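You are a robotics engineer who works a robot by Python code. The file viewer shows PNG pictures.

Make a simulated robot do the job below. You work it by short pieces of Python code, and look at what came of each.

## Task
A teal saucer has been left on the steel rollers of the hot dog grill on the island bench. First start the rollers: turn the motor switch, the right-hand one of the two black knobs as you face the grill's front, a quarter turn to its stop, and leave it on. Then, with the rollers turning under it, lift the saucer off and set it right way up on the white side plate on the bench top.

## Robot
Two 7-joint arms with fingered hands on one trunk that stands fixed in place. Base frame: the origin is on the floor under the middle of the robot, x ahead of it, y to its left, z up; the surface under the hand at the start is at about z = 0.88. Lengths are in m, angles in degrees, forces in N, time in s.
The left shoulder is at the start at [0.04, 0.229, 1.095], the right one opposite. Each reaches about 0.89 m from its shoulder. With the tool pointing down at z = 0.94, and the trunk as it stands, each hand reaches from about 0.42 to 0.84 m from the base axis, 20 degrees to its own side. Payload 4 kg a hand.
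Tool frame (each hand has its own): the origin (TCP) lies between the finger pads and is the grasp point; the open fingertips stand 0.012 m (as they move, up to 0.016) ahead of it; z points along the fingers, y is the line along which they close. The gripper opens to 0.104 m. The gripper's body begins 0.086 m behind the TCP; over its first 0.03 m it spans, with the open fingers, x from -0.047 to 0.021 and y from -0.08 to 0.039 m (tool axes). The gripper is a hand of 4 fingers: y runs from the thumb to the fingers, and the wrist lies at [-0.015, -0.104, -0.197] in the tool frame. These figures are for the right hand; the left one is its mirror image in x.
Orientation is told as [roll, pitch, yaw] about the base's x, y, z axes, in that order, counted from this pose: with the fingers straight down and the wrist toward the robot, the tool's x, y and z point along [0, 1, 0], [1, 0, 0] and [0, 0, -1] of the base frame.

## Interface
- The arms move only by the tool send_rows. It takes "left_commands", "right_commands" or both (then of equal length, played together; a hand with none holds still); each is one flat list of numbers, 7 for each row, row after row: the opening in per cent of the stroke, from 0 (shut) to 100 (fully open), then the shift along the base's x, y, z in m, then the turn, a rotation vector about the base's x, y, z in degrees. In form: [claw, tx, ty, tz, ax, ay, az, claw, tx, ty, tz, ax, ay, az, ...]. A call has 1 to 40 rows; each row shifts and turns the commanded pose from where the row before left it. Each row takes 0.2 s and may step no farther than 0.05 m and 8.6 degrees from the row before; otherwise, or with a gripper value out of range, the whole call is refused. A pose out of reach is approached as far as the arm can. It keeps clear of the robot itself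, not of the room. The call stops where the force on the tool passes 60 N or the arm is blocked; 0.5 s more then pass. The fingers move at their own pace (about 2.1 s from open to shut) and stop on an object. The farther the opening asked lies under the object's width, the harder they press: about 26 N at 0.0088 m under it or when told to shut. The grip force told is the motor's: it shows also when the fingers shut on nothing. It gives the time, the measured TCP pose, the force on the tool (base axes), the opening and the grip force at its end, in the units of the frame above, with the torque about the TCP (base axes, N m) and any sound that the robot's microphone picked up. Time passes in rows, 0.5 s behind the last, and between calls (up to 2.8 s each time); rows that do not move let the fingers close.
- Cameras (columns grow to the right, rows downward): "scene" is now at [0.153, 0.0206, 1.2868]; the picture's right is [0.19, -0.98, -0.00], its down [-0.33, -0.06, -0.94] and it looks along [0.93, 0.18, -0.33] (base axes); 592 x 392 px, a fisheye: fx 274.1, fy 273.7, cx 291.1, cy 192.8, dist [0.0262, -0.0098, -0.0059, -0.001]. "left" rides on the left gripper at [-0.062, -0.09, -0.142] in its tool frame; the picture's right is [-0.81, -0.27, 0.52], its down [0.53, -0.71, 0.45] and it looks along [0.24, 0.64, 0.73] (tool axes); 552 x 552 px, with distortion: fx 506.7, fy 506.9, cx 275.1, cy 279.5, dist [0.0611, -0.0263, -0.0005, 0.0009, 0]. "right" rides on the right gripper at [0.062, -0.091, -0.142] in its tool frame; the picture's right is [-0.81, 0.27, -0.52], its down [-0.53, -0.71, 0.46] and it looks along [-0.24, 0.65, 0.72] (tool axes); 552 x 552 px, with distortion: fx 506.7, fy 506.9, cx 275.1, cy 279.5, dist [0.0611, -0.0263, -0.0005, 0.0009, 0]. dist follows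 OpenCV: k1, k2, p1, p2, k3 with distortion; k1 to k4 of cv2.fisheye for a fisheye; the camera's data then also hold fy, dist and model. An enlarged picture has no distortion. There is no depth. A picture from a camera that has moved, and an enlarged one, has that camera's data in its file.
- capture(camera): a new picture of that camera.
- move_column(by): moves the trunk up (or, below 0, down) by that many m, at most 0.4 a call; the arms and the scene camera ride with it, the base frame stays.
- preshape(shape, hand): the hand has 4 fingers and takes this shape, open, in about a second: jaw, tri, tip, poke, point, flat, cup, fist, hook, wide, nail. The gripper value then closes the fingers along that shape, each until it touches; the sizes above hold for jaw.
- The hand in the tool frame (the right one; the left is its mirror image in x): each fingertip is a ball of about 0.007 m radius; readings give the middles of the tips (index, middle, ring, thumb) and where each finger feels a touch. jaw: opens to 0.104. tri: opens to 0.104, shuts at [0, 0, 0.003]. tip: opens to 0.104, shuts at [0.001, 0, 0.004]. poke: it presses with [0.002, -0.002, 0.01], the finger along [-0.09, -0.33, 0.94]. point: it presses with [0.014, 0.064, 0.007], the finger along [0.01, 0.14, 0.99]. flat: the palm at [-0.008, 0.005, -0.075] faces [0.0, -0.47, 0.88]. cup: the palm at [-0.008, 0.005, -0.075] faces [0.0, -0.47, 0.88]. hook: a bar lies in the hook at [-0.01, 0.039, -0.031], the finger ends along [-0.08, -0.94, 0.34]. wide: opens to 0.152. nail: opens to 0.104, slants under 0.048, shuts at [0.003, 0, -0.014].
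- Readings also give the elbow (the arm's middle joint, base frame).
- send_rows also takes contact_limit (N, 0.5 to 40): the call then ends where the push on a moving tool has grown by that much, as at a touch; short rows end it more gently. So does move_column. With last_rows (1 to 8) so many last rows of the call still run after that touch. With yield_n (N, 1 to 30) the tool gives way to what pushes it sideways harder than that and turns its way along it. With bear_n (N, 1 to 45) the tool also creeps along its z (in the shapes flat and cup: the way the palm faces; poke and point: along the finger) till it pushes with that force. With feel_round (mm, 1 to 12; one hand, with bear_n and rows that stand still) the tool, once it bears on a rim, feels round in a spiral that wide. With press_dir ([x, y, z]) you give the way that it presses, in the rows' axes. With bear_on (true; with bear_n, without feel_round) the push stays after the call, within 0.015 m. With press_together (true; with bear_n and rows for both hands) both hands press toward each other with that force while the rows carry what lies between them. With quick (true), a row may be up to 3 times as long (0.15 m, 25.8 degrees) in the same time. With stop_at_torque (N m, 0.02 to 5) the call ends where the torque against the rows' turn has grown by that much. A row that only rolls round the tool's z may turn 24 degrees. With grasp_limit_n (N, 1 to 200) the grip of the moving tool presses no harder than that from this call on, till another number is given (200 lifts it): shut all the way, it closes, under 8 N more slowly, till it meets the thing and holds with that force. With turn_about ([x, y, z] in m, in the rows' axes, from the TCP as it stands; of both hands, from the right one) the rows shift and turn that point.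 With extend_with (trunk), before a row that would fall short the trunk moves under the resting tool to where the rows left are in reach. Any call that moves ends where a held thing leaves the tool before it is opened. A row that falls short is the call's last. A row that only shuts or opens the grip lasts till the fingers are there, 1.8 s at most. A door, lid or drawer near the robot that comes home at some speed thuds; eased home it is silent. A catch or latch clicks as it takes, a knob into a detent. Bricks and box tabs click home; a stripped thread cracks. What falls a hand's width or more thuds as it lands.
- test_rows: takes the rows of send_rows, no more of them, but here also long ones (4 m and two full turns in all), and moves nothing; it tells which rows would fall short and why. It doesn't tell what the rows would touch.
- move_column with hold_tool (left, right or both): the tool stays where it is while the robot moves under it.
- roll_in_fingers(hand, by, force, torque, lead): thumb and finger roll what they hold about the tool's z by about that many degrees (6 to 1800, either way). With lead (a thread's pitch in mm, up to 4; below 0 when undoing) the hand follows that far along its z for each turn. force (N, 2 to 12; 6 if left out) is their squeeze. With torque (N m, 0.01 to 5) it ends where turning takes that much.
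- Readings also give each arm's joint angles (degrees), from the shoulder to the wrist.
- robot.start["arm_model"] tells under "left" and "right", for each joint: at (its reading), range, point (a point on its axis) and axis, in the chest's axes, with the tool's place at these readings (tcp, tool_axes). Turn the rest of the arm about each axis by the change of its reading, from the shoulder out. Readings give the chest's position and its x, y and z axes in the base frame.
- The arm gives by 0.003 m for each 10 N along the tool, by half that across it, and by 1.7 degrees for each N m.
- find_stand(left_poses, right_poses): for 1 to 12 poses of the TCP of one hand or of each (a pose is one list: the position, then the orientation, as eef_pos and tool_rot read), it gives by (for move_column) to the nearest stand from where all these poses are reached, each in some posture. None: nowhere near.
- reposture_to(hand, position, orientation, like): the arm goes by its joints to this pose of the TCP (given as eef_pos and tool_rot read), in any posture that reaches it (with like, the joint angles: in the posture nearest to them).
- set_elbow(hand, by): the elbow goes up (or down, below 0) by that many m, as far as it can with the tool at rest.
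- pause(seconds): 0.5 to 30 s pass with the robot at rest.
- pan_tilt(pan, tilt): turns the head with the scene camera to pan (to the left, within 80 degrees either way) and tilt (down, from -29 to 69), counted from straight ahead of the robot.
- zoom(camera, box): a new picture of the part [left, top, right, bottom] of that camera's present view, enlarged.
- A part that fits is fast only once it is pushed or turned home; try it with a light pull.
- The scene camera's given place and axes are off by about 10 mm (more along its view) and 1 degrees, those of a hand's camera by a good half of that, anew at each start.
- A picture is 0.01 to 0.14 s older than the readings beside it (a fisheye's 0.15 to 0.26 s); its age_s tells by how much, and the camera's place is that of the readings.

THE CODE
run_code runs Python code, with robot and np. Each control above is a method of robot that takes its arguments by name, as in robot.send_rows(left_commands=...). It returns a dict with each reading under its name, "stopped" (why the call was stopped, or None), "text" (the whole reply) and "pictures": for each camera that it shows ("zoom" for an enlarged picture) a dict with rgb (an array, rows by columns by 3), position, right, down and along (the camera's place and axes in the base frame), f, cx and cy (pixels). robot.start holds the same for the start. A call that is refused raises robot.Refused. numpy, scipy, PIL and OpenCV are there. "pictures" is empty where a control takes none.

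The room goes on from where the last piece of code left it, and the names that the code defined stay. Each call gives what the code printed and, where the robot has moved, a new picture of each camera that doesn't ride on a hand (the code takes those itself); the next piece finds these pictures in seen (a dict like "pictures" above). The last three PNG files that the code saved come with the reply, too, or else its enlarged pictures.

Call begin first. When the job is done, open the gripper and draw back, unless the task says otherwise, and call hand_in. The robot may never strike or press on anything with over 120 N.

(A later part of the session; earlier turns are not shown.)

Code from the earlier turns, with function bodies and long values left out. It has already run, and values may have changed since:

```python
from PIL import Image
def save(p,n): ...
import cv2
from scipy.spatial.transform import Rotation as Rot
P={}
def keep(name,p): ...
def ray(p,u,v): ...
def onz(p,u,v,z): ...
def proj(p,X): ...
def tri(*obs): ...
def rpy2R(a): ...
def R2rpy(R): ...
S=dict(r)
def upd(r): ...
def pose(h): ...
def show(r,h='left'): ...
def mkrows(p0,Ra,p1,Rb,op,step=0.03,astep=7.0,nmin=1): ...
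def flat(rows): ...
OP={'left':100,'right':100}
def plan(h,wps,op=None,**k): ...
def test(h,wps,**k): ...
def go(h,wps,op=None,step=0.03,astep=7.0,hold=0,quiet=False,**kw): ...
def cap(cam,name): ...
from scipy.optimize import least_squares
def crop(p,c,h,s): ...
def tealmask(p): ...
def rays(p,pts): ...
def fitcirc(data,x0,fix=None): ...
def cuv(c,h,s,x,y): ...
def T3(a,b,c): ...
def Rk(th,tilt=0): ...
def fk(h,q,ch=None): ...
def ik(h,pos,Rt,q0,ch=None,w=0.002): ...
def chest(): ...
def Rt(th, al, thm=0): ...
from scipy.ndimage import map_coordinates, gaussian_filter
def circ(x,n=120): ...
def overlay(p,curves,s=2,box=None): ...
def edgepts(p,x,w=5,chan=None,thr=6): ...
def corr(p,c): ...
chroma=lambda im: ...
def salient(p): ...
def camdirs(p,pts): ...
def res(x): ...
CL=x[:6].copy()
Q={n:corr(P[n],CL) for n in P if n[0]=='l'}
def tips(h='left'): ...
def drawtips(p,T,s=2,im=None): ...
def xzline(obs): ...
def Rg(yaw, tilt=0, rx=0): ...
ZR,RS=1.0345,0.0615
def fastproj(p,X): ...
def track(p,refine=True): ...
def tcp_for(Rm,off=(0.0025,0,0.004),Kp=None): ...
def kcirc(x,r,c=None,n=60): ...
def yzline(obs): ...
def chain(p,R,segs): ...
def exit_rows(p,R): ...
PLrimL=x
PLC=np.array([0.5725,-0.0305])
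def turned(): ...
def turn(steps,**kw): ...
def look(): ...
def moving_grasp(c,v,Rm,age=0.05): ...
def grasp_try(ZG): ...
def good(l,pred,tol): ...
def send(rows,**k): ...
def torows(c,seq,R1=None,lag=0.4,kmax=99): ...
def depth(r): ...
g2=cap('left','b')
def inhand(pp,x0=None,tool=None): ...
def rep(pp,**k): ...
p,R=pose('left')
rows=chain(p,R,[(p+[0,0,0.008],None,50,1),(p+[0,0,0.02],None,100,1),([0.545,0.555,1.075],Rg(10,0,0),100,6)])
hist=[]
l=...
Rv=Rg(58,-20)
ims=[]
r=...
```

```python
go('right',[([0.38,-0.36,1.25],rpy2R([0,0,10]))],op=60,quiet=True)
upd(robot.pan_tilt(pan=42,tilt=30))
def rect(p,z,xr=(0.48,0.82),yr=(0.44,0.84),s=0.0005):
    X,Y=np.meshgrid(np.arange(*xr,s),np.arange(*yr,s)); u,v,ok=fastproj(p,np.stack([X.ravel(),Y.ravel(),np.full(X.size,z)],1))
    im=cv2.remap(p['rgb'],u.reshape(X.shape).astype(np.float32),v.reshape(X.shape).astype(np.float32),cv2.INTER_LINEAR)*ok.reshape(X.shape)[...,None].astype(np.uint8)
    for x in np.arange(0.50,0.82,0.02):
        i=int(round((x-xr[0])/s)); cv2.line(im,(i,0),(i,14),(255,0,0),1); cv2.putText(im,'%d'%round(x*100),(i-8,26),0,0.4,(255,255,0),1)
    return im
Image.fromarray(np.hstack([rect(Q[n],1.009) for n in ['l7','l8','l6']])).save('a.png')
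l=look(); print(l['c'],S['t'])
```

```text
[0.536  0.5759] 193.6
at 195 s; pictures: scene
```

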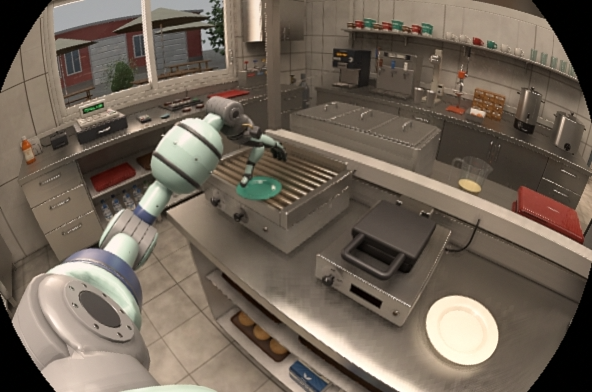

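View /workdir/runs/start0/a.png

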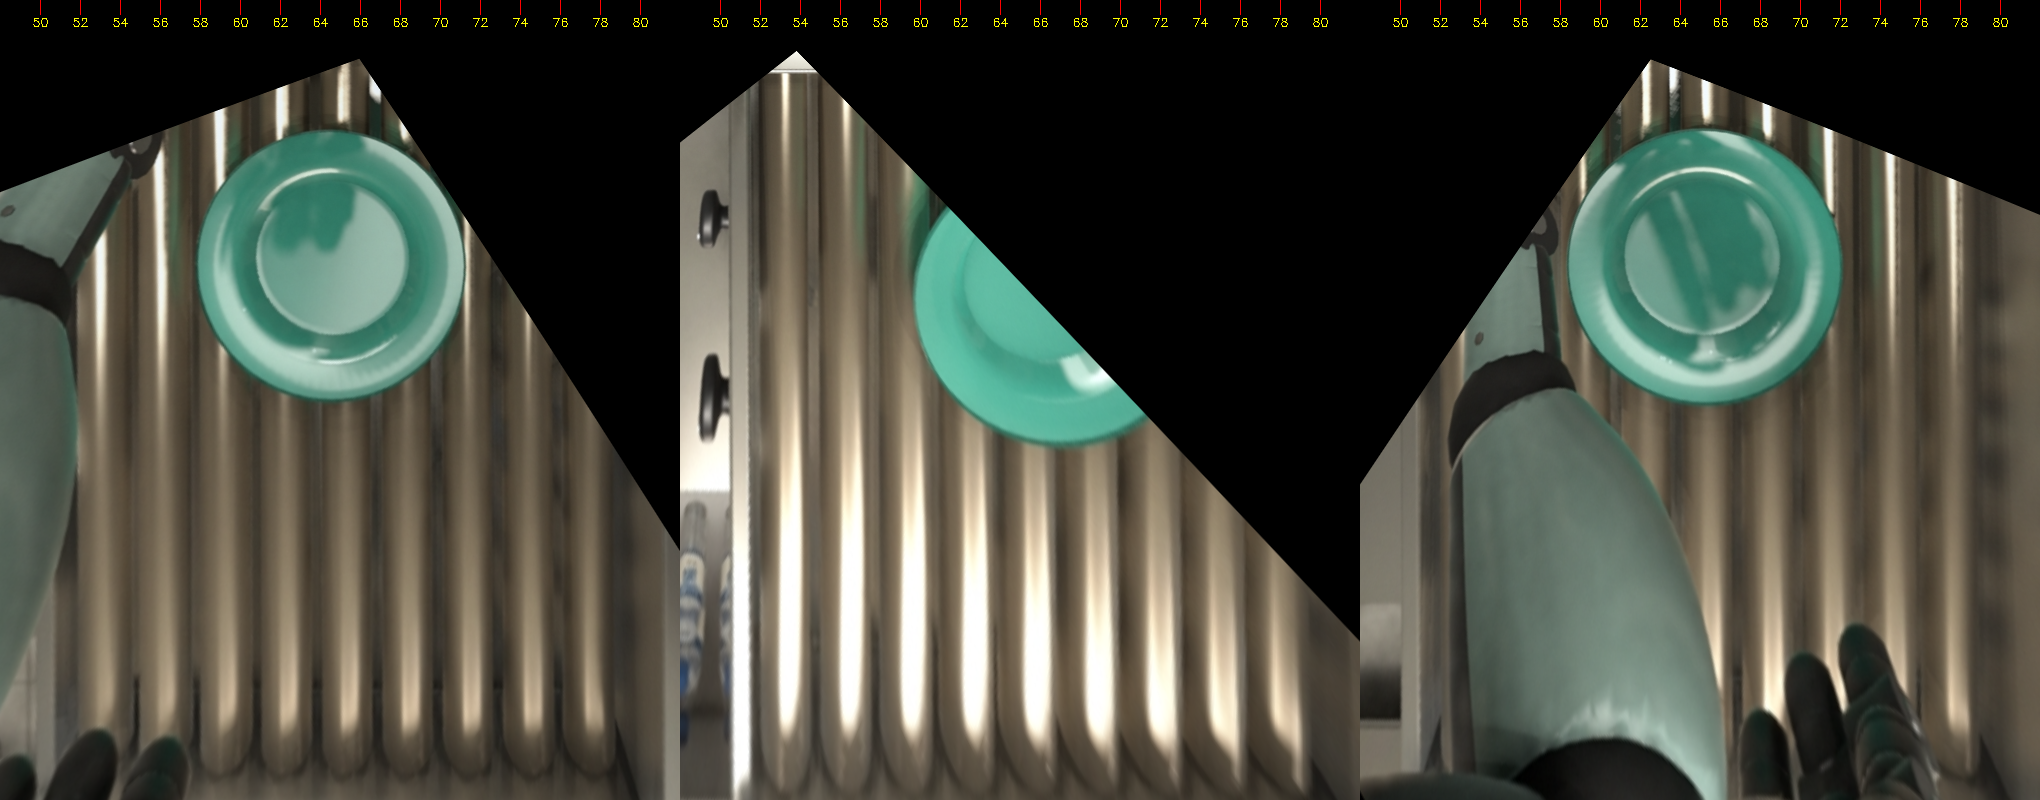

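```python
Rm=Rg(0,0,-1.0)
l=look(); c=l['c']; print(c)
r=go('left',[([0.538,c[1]-0.005,1.055],Rm)],op=90,step=0.01,hold=2)
l=look(); c=l['c']; print(c,l['n'],l['e'])
r=go('left',[([0.538,c[1]-0.005,1.030],Rm)],step=0.005,contact_limit=3,hold=2)
l=look(); c=l['c']; print(c,l['n'],l['e']); print(tips())
save(l['p'],'a.png'); keep('c',robot.zoom(camera='scene',box=[215,145,305,235])['pictures']['zoom'])
```

```text
[0.536  0.5759]
t 198.4 stopped None
  eef_pos [0.5365, 0.5721, 1.0542]
  tool_rot [0.1, -0.7, 0.3]
  wrist_force [-0.1, 0.2, -0.2]
  ft_torque [0.0, 0.0, 0.01]
  opening 0.1375
  grip_force 0.1
  joint angles [25.8, 59.5, 8.5, 88.2, 60.0, -83.7, -5.6]
  elbow [0.1406, 0.5275, 1.1031]
  >> left joints allow a turn about the tool's z of: [70.0, -160.0]
[0.535  0.5763] 67 0.0002
t 200.1 stopped None
  eef_pos [0.5379, 0.5733, 1.0312]
  tool_rot [-0.2, -0.9, -0.1]
  wrist_force [0.7, 0.1, -0.6]
  ft_torque [0.03, -0.01, -0.01]
  opening 0.1382
  grip_force 0.1
  joint angles [23.2, 58.2, 9.1, 87.4, 59.8, -81.0, -7.1]
  elbow [0.1399, 0.5235, 1.0921]
  >> left joints allow a turn about the tool's z of: [70.0, -90.0]
[0.5355 0.5757] 58 0.0002
[[0.6125 0.5672 1.0404]
 [0.6145 0.5838 1.0382]
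 [0.6142 0.6008 1.0422]
 [0.461  0.5732 1.0397]]
at 201 s; pictures: scene, a.png, c.png
```

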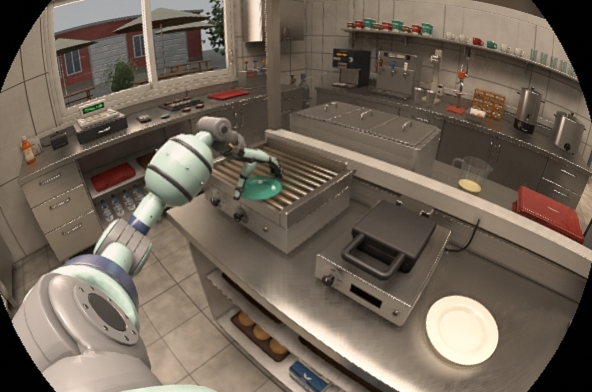

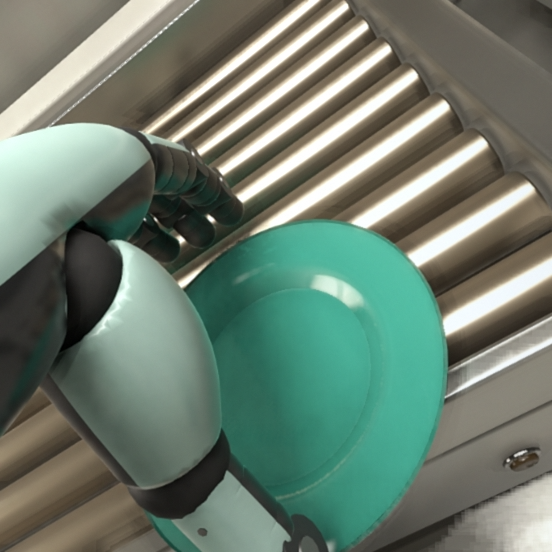

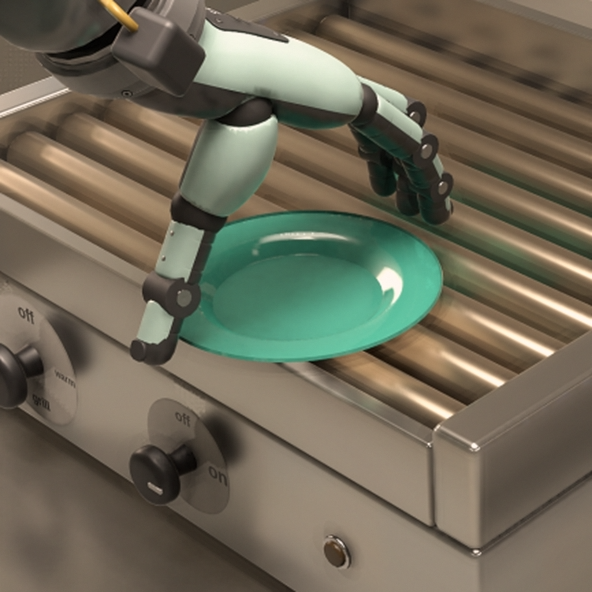

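```python
r=go('left',[([0.5405,c[1]-0.0055,1.0245],Rm)],step=0.003,contact_limit=3,hold=2); print(tips())
r=go('left',[(None,None)],op=83,hold=1,grasp_limit_n=6); print(tips())
r=go('left',[(None,None)],op=60,hold=6,grasp_limit_n=6); print(tips(),r.get('left_mean force'),depth(r)); print(r['left_fingertips'])
pp=cap('left','a'); 
try: XH=rep(pp,x0=np.array([0.004,0,-0.009,0,0]))
except Exception as ex: print(ex)
keep('c',robot.zoom(camera='scene',box=[225,155,295,225])['pictures']['zoom'])
```

```text
t 204.1 stopped None
  eef_pos [0.5414, 0.5683, 1.0249]
  tool_rot [0.2, -1.3, -0.2]
  wrist_force [0.4, 1.1, 0.7]
  ft_torque [0.02, -0.01, 0.04]
  opening 0.1382
  grip_force 0.1
  joint angles [22.2, 57.6, 9.1, 88.2, 59.0, -80.0, -6.7]
  elbow [0.1352, 0.5221, 1.0893]
  >> left joints allow a turn about the tool's z of: [80.0, -90.0]
[[0.6159 0.562  1.0346]
 [0.618  0.5786 1.0325]
 [0.6176 0.5956 1.0366]
 [0.4644 0.5682 1.0329]]
t 205.5 stopped None
  eef_pos [0.541, 0.5684, 1.0249]
  tool_rot [0.2, -1.3, -0.1]
  wrist_force [-0.2, 0.0, 0.4]
  ft_torque [-0.01, 0.01, 0.02]
  opening 0.127
  grip_force 0.1
  joint angles [22.2, 57.7, 9.1, 88.2, 59.0, -80.0, -6.7]
  elbow [0.1352, 0.5221, 1.0893]
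  >> left_touch: [-, -, -, [0.0028, -0.0613, -0.0107]]
  >> left joints allow a turn about the tool's z of: [80.0, -90.0]
[[0.6103 0.5625 1.0306]
 [0.6119 0.5791 1.0288]
 [0.6118 0.5954 1.033 ]
 [0.4698 0.5695 1.0284]]
t 207.7 stopped None
  eef_pos [0.5396, 0.5683, 1.0265]
  tool_rot [0.2, -1.5, -0.2]
  wrist_force [1.6, 0.0, 2.4]
  ft_torque [-0.04, -0.06, -0.04]
  opening 0.1152
  grip_force 6.1
  joint angles [22.3, 57.7, 9.2, 88.2, 59.1, -79.9, -6.7]
  elbow [0.1363, 0.5234, 1.0911]
  >> left_touch: [[-0.0059, 0.0569, -0.0081], [0.0095, 0.0599, -0.0051], [0.0269, 0.0561, -0.0052], [0.0001, -0.0629, -0.0101]]
  >> left joints allow a turn about the tool's z of: [80.0, -90.0]
[[0.6061 0.5622 1.0282]
 [0.6037 0.5791 1.0261]
 [0.6008 0.5951 1.0288]
 [0.4703 0.5674 1.0282]] [0.46, -0.12, 2.69] [0.0081, 0.0072, 0.0046, 0.0066]
[[-0.0059, 0.0665, 0.0], [0.011, 0.064, 0.0021], [0.027, 0.0611, -0.0006], [-0.0011, -0.0692, -0.0035]]
in hand [ 0.0079 -0.0018 -0.0065] tilt [1.5 1.5] 70 9e-05
at 208 s; pictures: scene, a.png, c.png
```

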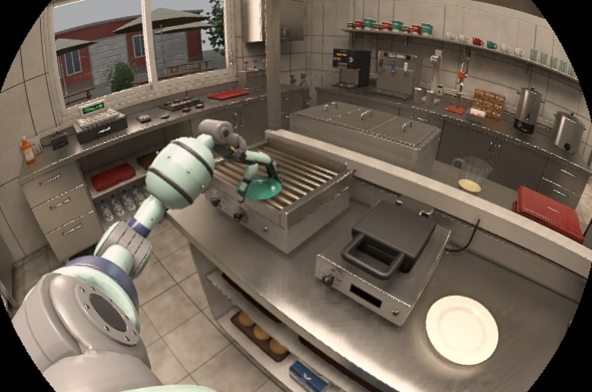

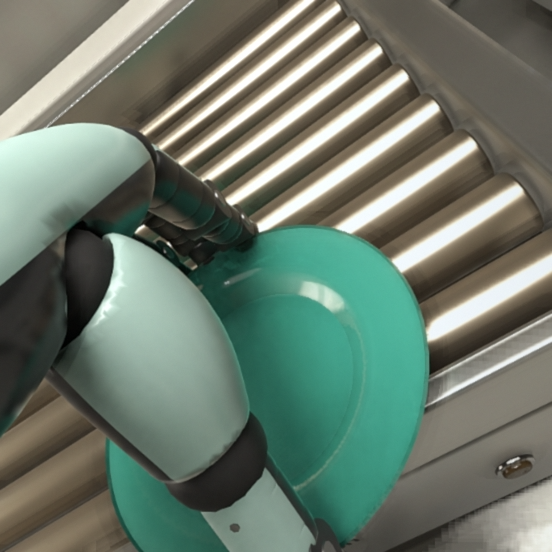

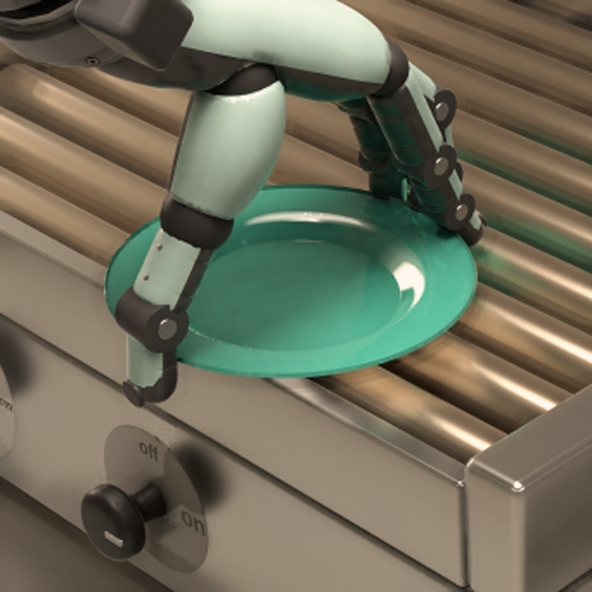

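```python
r=send([[60,dx,0,dz,0,0,0] for dx,dz in ((0,0.002),(0.001,0.003),(0.002,0.003),(0.006,0.002),(0.010,0.001),(0.012,0),(0.010,0),(0.006,0),(0.003,0),(0,0),(0,0))]); show(r)
def status(r):
    global XH
    pp=robot.capture(camera='left')['pictures']['left']
    try: x,n,e=inhand(pp,x0=XH); XH=x; s='%s %s %d'%((x[:3]*1000).round(1),np.degrees(x[3:]).round(1),n)
    except Exception as ex: s='no fit'
    d=depth(r); print(r['t'],r['left_opening'],r['left_grip_force'],r.get('left_mean force'),d,s); return d,pp
d,pp=status(r)
for k in range(8):
    if d is None or d[3] is None or d[3]<0.003 or max(x or 0 for x in d[:3])<0.003: print('getting shallow'); break
    r=upd(robot.pause(seconds=0.7)); d,pp=status(r)
save(pp,'a.png'); keep('c',robot.zoom(camera='scene',box=[235,145,315,225])['pictures']['zoom'])
```

```text
t 212.6 stopped None
  eef_pos [0.5909, 0.5689, 1.0328]
  tool_rot [0.1, -1.3, -0.3]
  wrist_force [-0.3, 0.3, -1.0]
  ft_torque [-0.01, -0.03, 0.01]
  opening 0.119
  grip_force 6.0
  joint angles [37.9, 53.9, -1.6, 76.9, 55.0, -79.9, -10.0]
  elbow [0.1895, 0.5072, 1.1022]
  >> left_touch: [[-0.0052, 0.0578, -0.0061], [0.0101, 0.0599, -0.0052], [0.0272, 0.0569, -0.0048], [0.0004, -0.0619, -0.0086]]
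  >> left joints allow a turn about the tool's z of: [50.0, -130.0]
212.6 0.119 6.0 [-0.1, 0.29, -1.3] [0.0053, 0.0067, 0.0031, 0.0052] [ 9.3 -1.8 -7.3] [0.6 0.3] 70
213.5 0.119 5.9 [0.13, -0.06, -1.34] [0.0051, 0.0072, 0.0032, 0.0049] [ 9.4 -2.  -7.5] [0.6 0.2] 70
214.4 0.119 5.6 [-0.01, -0.08, -1.3] [0.0049, 0.007, 0.0027, 0.0054] [ 9.4 -1.9 -7.5] [0.6 0.3] 70
215.3 0.119 5.6 [0.37, 0.1, -1.29] [0.0055, 0.0059, 0.003, 0.0045] [ 9.4 -1.9 -7.4] [0.6 0.3] 70
216.2 0.119 6.2 [0.19, 0.26, -0.93] [0.005, 0.0065, 0.0028, 0.0047] [ 9.4 -1.9 -7.4] [0.6 0.3] 70
217.1 0.119 6.2 [0.25, 0.14, -1.34] [0.0051, 0.0061, 0.003, 0.0047] [ 9.4 -1.9 -7.5] [0.6 0.3] 70
218.0 0.119 6.3 [0.34, 0.0, -1.46] [0.0051, 0.0067, 0.0028, 0.0048] [ 9.4 -1.9 -7.4] [0.6 0.3] 70
218.9 0.119 6.1 [-0.33, 0.14, -1.27] [0.005, 0.0069, 0.0031, 0.0044] [ 9.4 -1.9 -7.4] [0.5 0.3] 70
219.8 0.1175 5.8 [0.03, -0.35, -0.96] [0.005, 0.0063, 0.0053, 0.0051] [ 8.9 -2.5 -7.4] [1.1 0.6] 70
at 220 s; pictures: scene, a.png, c.png
```

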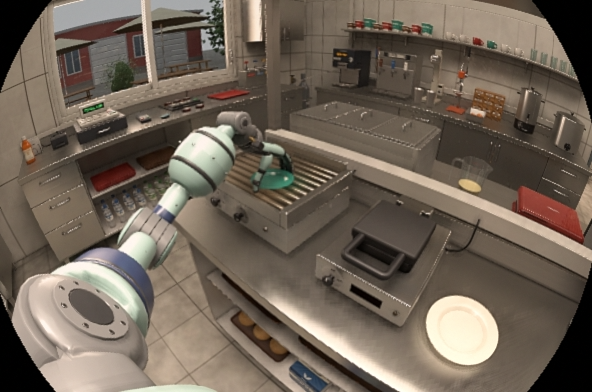

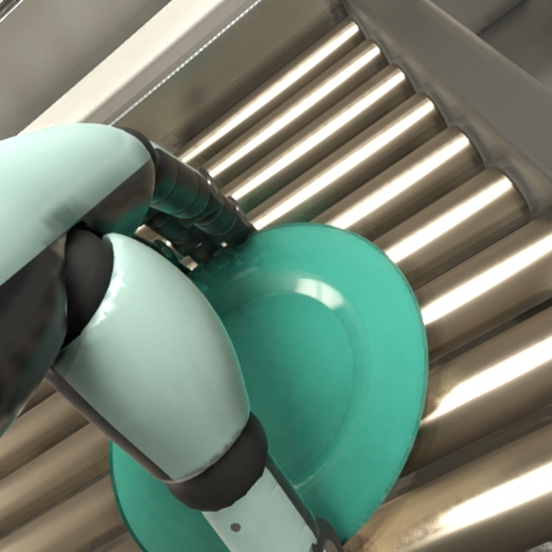

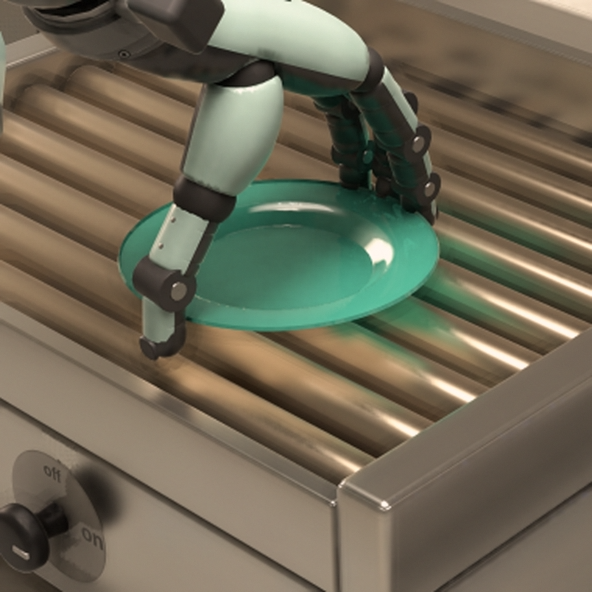

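```python
def smooth(p0,p1,n,op=60):
    s=np.linspace(0,1,n+1); s=3*s**2-2*s**3
    return [[op,*map(float,(np.array(p1)-p0)*ds),0,0,0] for ds in np.diff(s)]
r=upd(robot.pause(seconds=0.5)); d,pp=status(r)
def safe(d): return d is not None and d[3] is not None and d[3]>0.003 and sum((x or 0)>0.003 for x in d[:3])>=2
if safe(d):
    p,R=pose('left'); r=send(smooth(p,[0.585,0.555,1.08],6)); d,pp=status(r)
if safe(d) and not r['stopped']:
    p,R=pose('left'); o=(R@XH[:3])[:2]; T=PLC-o; print(T)
    n=30; s=np.linspace(0,1,n+1); s=3*s**2-2*s**3
    Y=p[1]+(T[1]-p[1])*s; X=p[0]+(T[0]-p[0])*s
    u=np.clip((np.arange(n+9)-24)/14,0,1); Z=p[2]+(0.945-p[2])*(3*u**2-2*u**3)
    W=np.stack([np.r_[X,[X[-1]]*8],np.r_[Y,[Y[-1]]*8],Z],1)
    rows=[[60,*map(float,dd),0,0,0] for dd in np.diff(W,axis=0)]
    tr=robot.test_rows(left_commands=flat(rows))['text']; print(tr)
    if 'every row' in tr:
        r=send(rows); show(r); d,pp=status(r)
save(pp,'a.png'); upd(robot.pan_tilt(pan=0,tilt=42))
```

```text
222.9 0.118 6.6 [-0.13, -0.09, -1.76] [0.0053, 0.0068, 0.0039, 0.0064] [ 9.4 -2.3 -7.1] [ 0.6 -0.5] 70
224.6 0.1185 6.5 None [0.0046, 0.0063, 0.0047, 0.0051] [ 7.4 -4.7 -6.1] [ 0.7 -0.6] 70
[ 0.5773 -0.0379]
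every row is in reach
left fingertips at the last pose, as now bent (base frame): [[0.64, -0.045, 0.947], [0.639, -0.028, 0.944], [0.637, -0.011, 0.947], [0.508, -0.039, 0.947]]
t 232.9 stopped None
  eef_pos [0.5781, -0.0391, 0.9437]
  tool_rot [0.1, -1.3, -0.2]
  wrist_force [0.2, 0.6, -1.8]
  ft_torque [-0.03, -0.01, 0.0]
  opening 0.1155
  grip_force 6.4
  joint angles [60.1, 11.1, -69.9, 94.4, 23.4, -91.4, 68.9]
  elbow [0.3463, 0.2679, 1.0806]
  >> left_touch: [[-0.0051, 0.0567, -0.0043], [0.0096, 0.0603, -0.005], [0.0269, 0.0559, -0.005], [0.0002, -0.0619, -0.0076]]
  >> left joints allow a turn about the tool's z of: [140.0, -100.0]
232.9 0.1155 6.4 None [0.0042, 0.0063, 0.0042, 0.004] [ 9.8 -4.8 -5.6] [0.4 1.2] 67
at 235 s; pictures: scene, a.png
```

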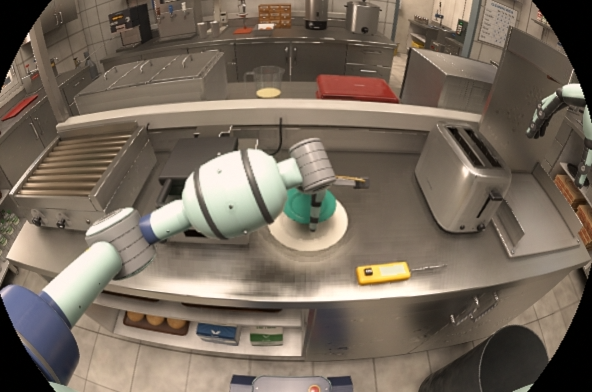

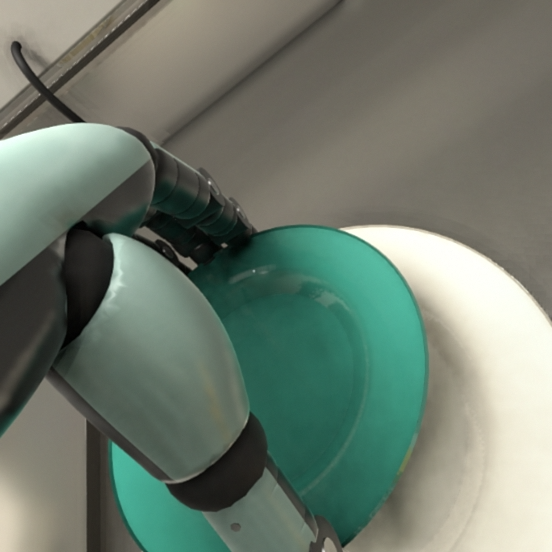

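```python
p,R=pose('left')
r=send(smooth(p,[0.5765,-0.0395,0.917],5)); d,pp=status(r)
r=send([[60,0,0,-0.0015,0,0,0]]*18,contact_limit=2.0); show(r); print(tips()); d,pp=status(r)
save(pp,'a.png'); keep('c',robot.zoom(camera='scene',box=[260,170,360,270])['pictures']['zoom'])
```

```text
238.4 0.1153 6.2 None [0.0039, 0.0061, 0.0043, 0.0053] [ 9.9 -1.7 -3.7] [ 0.6 -0.1] 71
t 240.9 stopped stopped in row 9 (left hand): the force on the tool changed by as much as was asked; the commanded pose now lies on the row's line, as far along as the tool got
  eef_pos [0.5739, -0.0387, 0.9062]
  tool_rot [0.1, -1.3, -0.2]
  wrist_force [0.4, -1.2, -1.0]
  ft_torque [-0.04, -0.03, -0.01]
  opening 0.1153
  grip_force 6.2
  joint angles [57.6, 11.4, -72.4, 92.6, 21.1, -87.7, 70.5]
  elbow [0.3345, 0.2664, 1.0685]
  >> left_touch: [[-0.0048, 0.0582, -0.0038], [0.0105, 0.0603, -0.0044], [0.0259, 0.0556, -0.0047], [0.0, -0.0621, -0.0082]]
  >> left joints allow a turn about the tool's z of: [130.0, -90.0]
  >> stopped in row 9 (left hand): the force on the tool changed by as much as was asked; the commanded pose now lies on the row's line, as far along as the tool got
[[ 0.6388 -0.0456  0.9079]
 [ 0.6368 -0.0276  0.9063]
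 [ 0.6349 -0.0122  0.9084]
 [ 0.5048 -0.0396  0.9073]]
240.9 0.1153 6.2 None [0.0036, 0.0057, 0.0039, 0.0055] [ 8.5 -4.  -4.5] [ 1.6 -0.7] 69
at 242 s; pictures: scene, a.png, c.png
```

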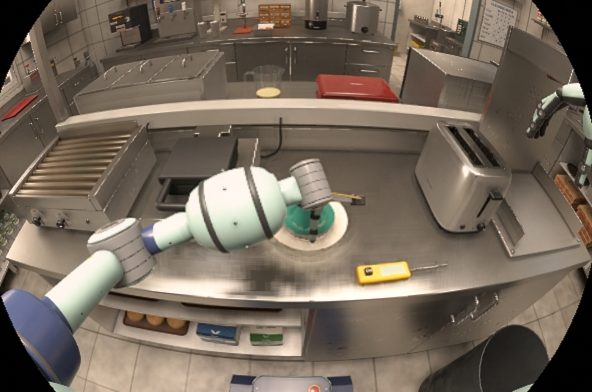

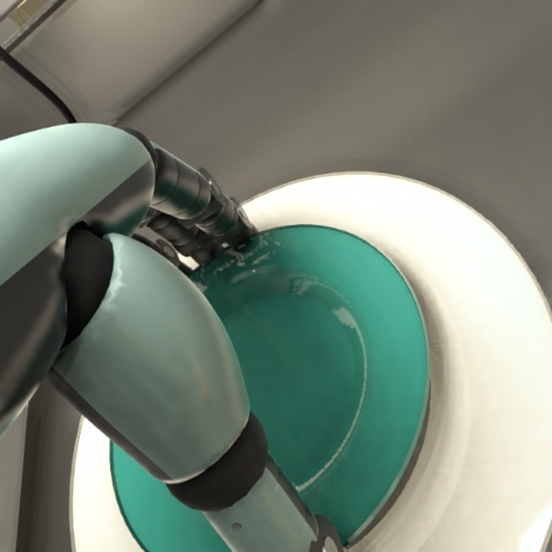

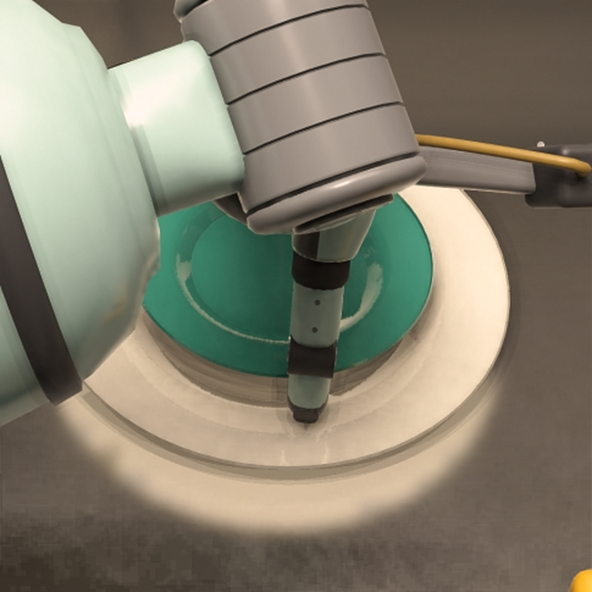

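```python
for k in range(9):
    r=send([[60,0,0,-0.0015,0,0,0]]+[[60,0,0,0,0,0,0]]*3); mf=r.get('left_mean force')
    print(r['left_eef_pos'],r['left_wrist_force'],mf,r['left_ft_torque'],depth(r),r['left_opening'])
    if mf[2]>0.3 or r['left_opening']<0.105: break
d,pp=status(r); print(tips(), r['left_touch'])
save(pp,'a.png'); keep('c',robot.zoom(camera='scene',box=[260,170,360,270])['pictures']['zoom'])
```

```text
[0.5744, -0.0389, 0.9059] [-1.4, -0.2, 0.0] [-1.37, 0.15, 0.29] [0.02, -0.07, 0.02] [0.0046, 0.0007, 0.0037, 0.0057] 0.1168
[0.5747, -0.0392, 0.9051] [-1.0, 0.2, 2.4] [-1.27, 0.26, 2.89] [0.03, -0.12, 0.02] [0.0043, -0.0021, 0.0034, 0.0049] 0.1178
245.3 0.1178 6.3 [-1.27, 0.26, 2.89] [0.0043, -0.0021, 0.0034, 0.0049] [ 9.3 -4.4 -6.2] [ 2.  -3.4] 67
[[ 0.6383 -0.0456  0.9072]
 [ 0.6375 -0.028   0.9057]
 [ 0.6354 -0.0114  0.9082]
 [ 0.505  -0.0382  0.9066]] [[-0.0055, 0.0574, -0.0045], [0.0098, 0.0634, 0.0034], [0.0269, 0.056, -0.0047], [0.0008, -0.0644, -0.0085]]
at 246 s; pictures: scene, a.png, c.png
```

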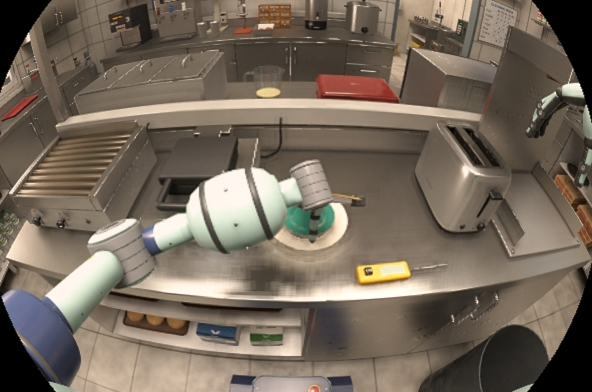

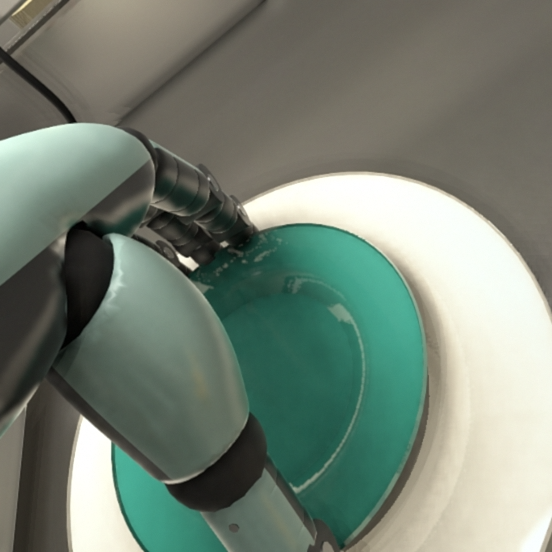

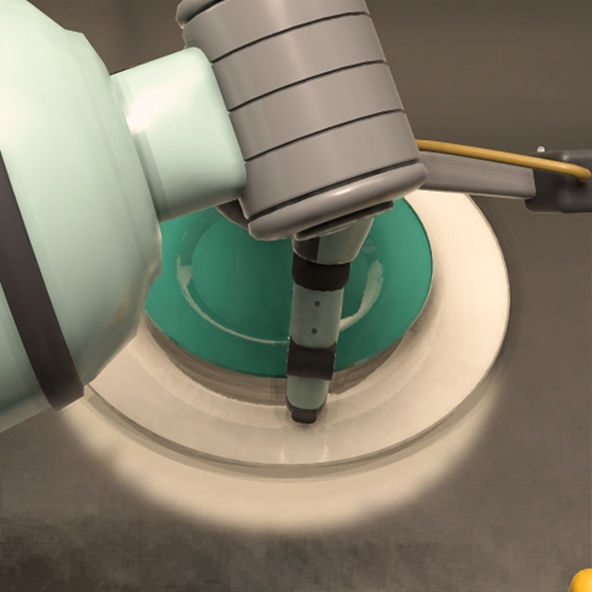

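```python
for lim in (3,1.5,1):
    r=send([[60,0,0,0,0,0,0]]*5,grasp_limit_n=lim); d,pp=status(r); print(r['stopped'],[l for l in r['text'].split('\n') if 'heard' in l])
    if r['stopped'] or r['left_opening']<0.11: break
for op in (80,84,90):
    r=send([[op,0,0,0,0,0,0]]*3); d,pp=status(r); print(r['stopped'],[l for l in r['text'].split('\n') if 'heard' in l])
OP['left']=90; show(r)
save(pp,'a.png'); keep('c',robot.zoom(camera='scene',box=[260,170,360,270])['pictures']['zoom'])
```

```text
249.0 0.1165 3.1 [-0.27, -0.03, 2.74] [0.0061, -0.003, 0.0051, 0.0012] [ 9.3 -4.7 -6.1] [ 1.9 -3.9] 64
None []
250.4 0.1194 1.8 [-0.57, -0.29, 2.08] [0.0049, -0.0047, 0.0041, 0.0027] [11.4 -1.3 -6.2] [ 1.9 -2.1] 68
None []
251.7 0.12 0.9 [-0.35, -0.19, 1.89] [0.0041, -0.0039, 0.0038, -0.001] [12.  -1.  -4.8] [ 0.4 -1.1] 67
None []
253.0 0.1229 0.2 [-0.08, 0.15, 1.47] [None, None, None, -0.0062] [11.1 -2.  -0.2] [ 0.8 -2.2] 68
None []
254.2 0.1278 0.1 [0.22, 0.12, 0.3] None [10.3 -2.5 -1.5] [ 0.8 -2.7] 66
None []
255.5 0.1369 0.0 [-0.1, 0.24, -0.02] None [10.3 -1.6 -0.9] [ 1. -2.] 67
None []
t 255.5 stopped None
  eef_pos [0.5743, -0.0393, 0.9036]
  tool_rot [0.0, -1.3, 0.0]
  wrist_force [0.3, 0.0, -0.6]
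  ft_torque [0.0, -0.03, 0.0]
  opening 0.1369
  grip_force 0.0
  joint angles [57.5, 11.2, -72.5, 92.1, 20.9, -87.3, 70.4]
  elbow [0.3341, 0.2664, 1.0669]
  >> left joints allow a turn about the tool's z of: [130.0, -90.0]
at 256 s; pictures: scene, a.png, c.png
```

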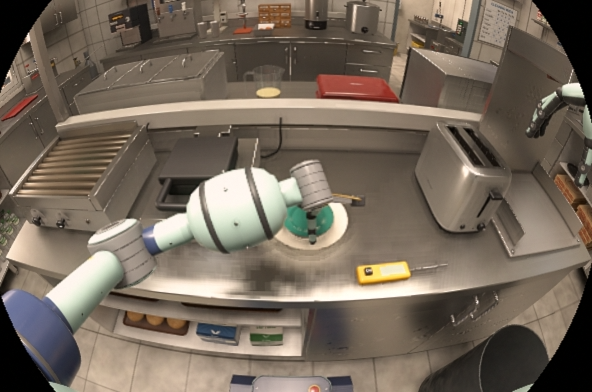

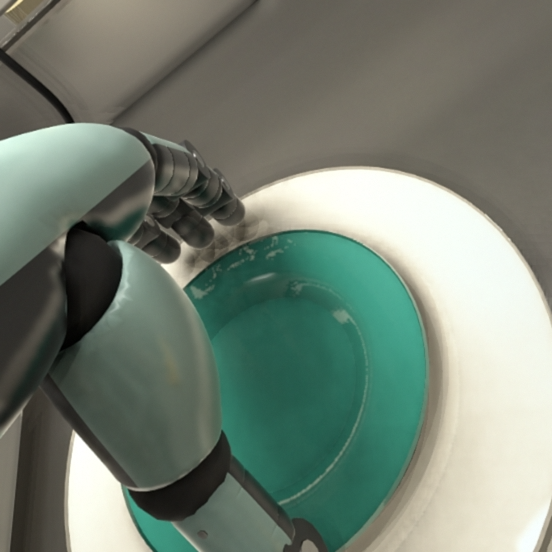

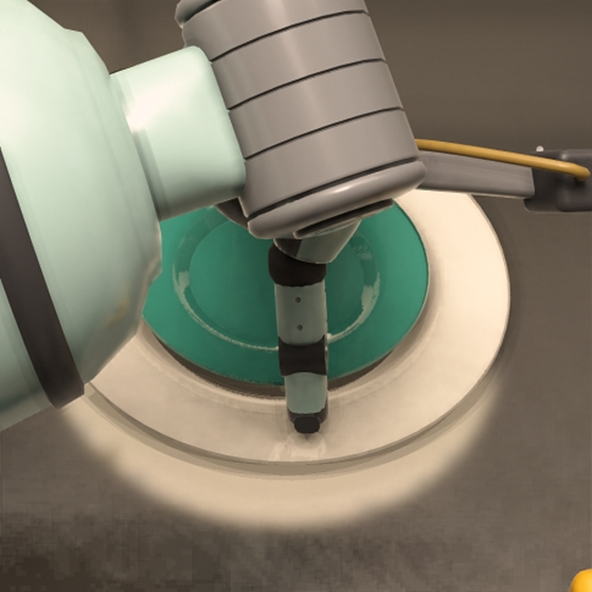

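```python
p,R=pose('left')
go('left',[(p+[0,0,0.012],None)],op=100,step=0.004,quiet=True,grasp_limit_n=200)
go('left',[([0.565,-0.03,1.0],None),([0.50,0.01,1.09],Rg(5))],step=0.025)
upd(robot.pause(seconds=0.5)); pf=corr(cap('left','pf'),CL)
x=np.array([0.5725,-0.029,0.904,RS])
x,e=fitcirc([rays(pf,edgepts(pf,x,w=10,chan=chroma,thr=10))],x,fix={3:RS+0.0003}); print('saucer',x,e)
xp,e=fitcirc([rays(pf,edgepts(pf,PLrimL,w=6,thr=15))],PLrimL,fix={2:PLrimL[2]}); print('plate',xp,e,'was',PLrimL)
go('left',[([0.46,0.25,1.17],Rg(15)),([0.38,0.52,1.24],Rg(20))],step=0.04)
keep('a',robot.zoom(camera='scene',box=[255,170,365,270])['pictures']['zoom'])
upd(robot.pan_tilt(pan=42,tilt=30))
keep('b',robot.zoom(camera='scene',box=[190,160,290,250])['pictures']['zoom'])
```

```text
t 261.7 stopped None
  eef_pos [0.5011, 0.0111, 1.09]
  tool_rot [0.1, 0.0, 5.1]
  wrist_force [-0.6, -0.3, 0.2]
  ft_torque [0.0, -0.03, -0.02]
  opening 0.152
  grip_force 0.1
  joint angles [75.0, 17.9, -65.8, 116.1, 43.6, -113.9, 81.9]
  elbow [0.3668, 0.3054, 1.1695]
  >> left joints allow a turn about the tool's z of: [230.0, -100.0]
saucer [ 0.5743 -0.0315  0.9023  0.0618] 0.00012261051825508684
plate [ 0.5743 -0.0325  0.9001  0.0946] 0.00018888037746822572 was [ 0.573  -0.0306  0.9001  0.0942]
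t 266.1 stopped None
  eef_pos [0.3782, 0.5224, 1.2397]
  tool_rot [0.1, 0.2, 19.8]
  wrist_force [-0.3, -0.3, -0.6]
  ft_torque [-0.01, -0.01, 0.0]
  opening 0.152
  grip_force 0.1
  joint angles [94.8, 99.3, -56.8, 116.5, 84.2, -93.8, 34.3]
  elbow [0.0082, 0.5698, 1.2576]
  >> left joints allow a turn about the tool's z of: [100.0, -30.0]
at 268 s; pictures: scene, pf.png, a.png, b.png
```

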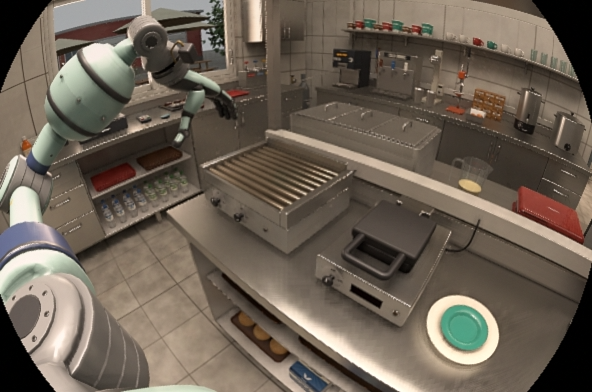

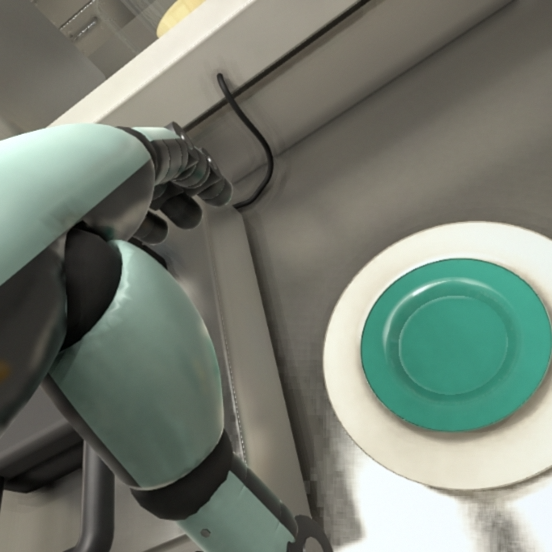

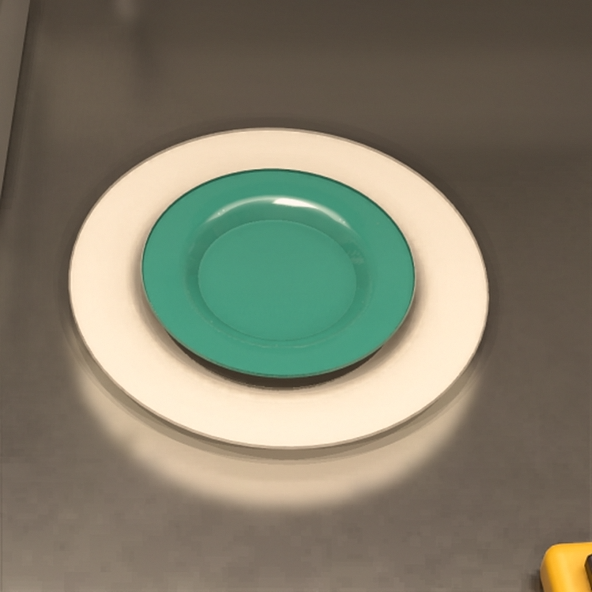

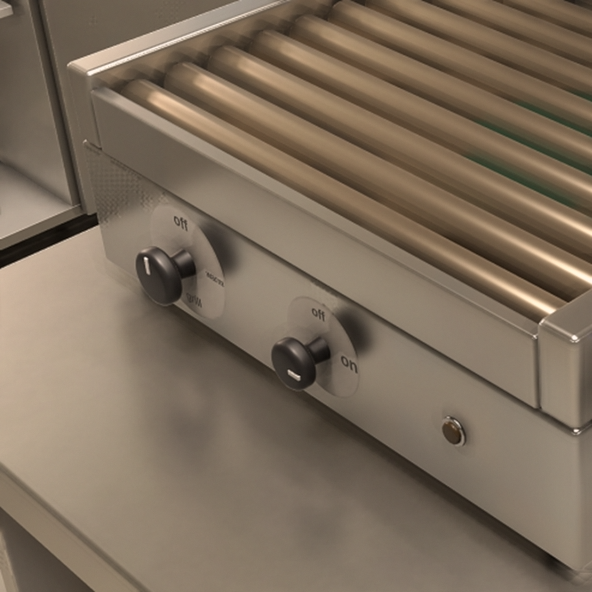

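```python
w=[([0.37,0.60,1.12],Rg(10,0,0)),([0.37,0.62,1.04],rpy2R([0,-30,0]))]
test('left',w)
go('left',w); upd(robot.pause(seconds=0.5))
pk=corr(cap('left','pk'),CL); u,v=proj(pk,[0.480,0.6194,0.938])[0]; print(u,v)
# face-on rectification of the knob's face
s=0.0001; Y,Z=np.meshgrid(np.arange(0.6194+0.035,0.6194-0.035,-s),np.arange(0.938+0.035,0.938-0.035,-s))
uu,vv,ok=fastproj(pk,np.stack([np.full(Y.size,0.480),Y.ravel(),Z.ravel()],1))
im=cv2.remap(pk['rgb'],uu.reshape(Y.shape).astype(np.float32),vv.reshape(Y.shape).astype(np.float32),cv2.INTER_CUBIC)
cv2.line(im,(0,350),(200,350),(255,0,0),1); cv2.line(im,(500,350),(700,350),(255,0,0),1)
Image.fromarray(im).save('a.png')
```

```text
10 rows: every row is in reach
left fingertips at the last pose, as now bent (base frame): [[0.435, 0.613, 1.095], [0.436, 0.63, 1.094], [0.434, 0.647, 1.098], [0.291, 0.619, 1.012]]
t 272.6 stopped None
  eef_pos [0.3727, 0.6189, 1.0401]
  tool_rot [-0.1, -30.1, 0.3]
  wrist_force [0.2, -0.5, 0.6]
  ft_torque [0.01, 0.05, 0.02]
  opening 0.152
  grip_force 0.1
  joint angles [108.6, 126.4, -109.9, 109.4, 111.5, -25.8, -36.2]
  elbow [-0.1266, 0.5231, 1.1703]
  >> left joints allow a turn about the tool's z of: [160.0, 0.0]
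374.2733672376501 389.0887395313738
at 273 s; pictures: scene, pk.png, a.png
```

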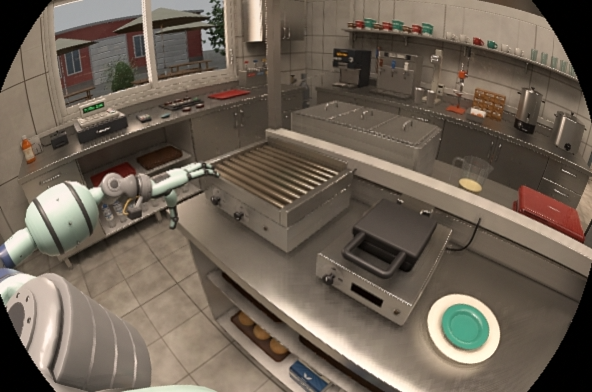

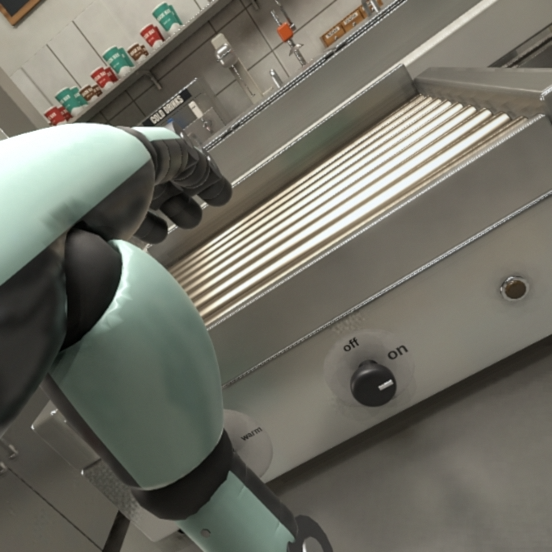

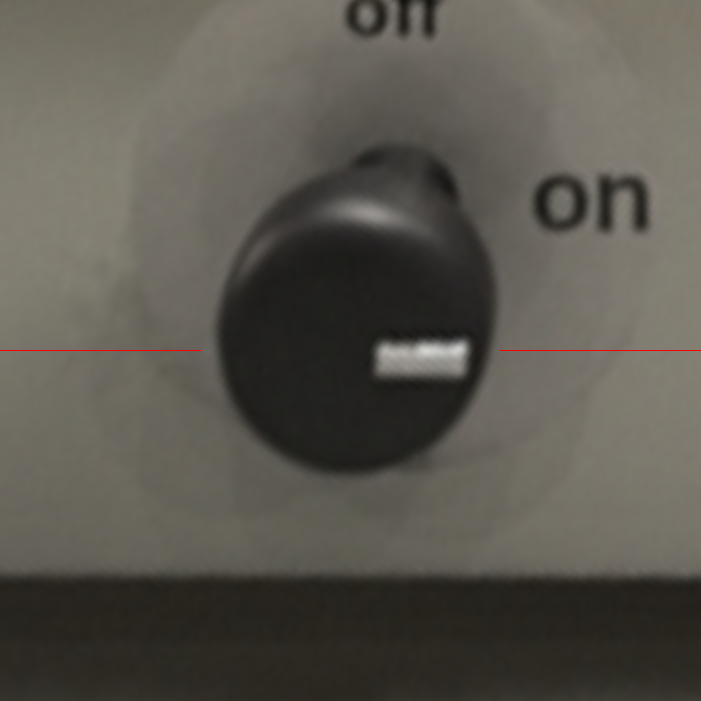

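```python
go('left',[([0.36,0.62,1.14],rpy2R([0,-15,0])),([0.36,0.58,1.24],rpy2R([0,0,10]))])
upd(robot.pan_tilt(pan=18,tilt=35)); r=upd(robot.pause(seconds=2))
```

```text
t 277.3 stopped None
  eef_pos [0.3598, 0.5784, 1.2406]
  tool_rot [-0.3, -0.2, 10.0]
  wrist_force [1.0, -0.2, -0.4]
  ft_torque [-0.03, 0.0, 0.01]
  opening 0.152
  grip_force 0.1
  joint angles [87.8, 105.9, -53.1, 106.5, 93.3, -85.9, 12.2]
  elbow [-0.0304, 0.5665, 1.266]
  >> left joints allow a turn about the tool's z of: [80.0, -50.0]
at 281 s; pictures: scene
```

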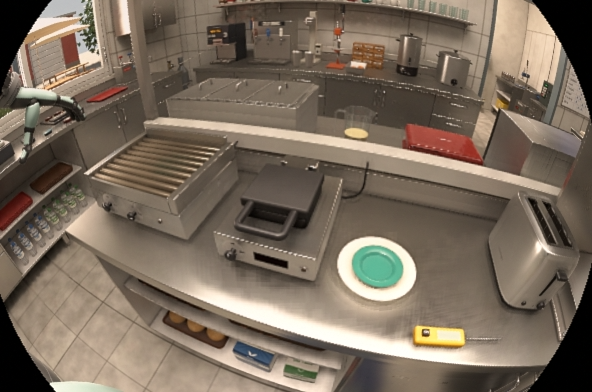

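Request:
hand_in()

```text
Handed in.
```

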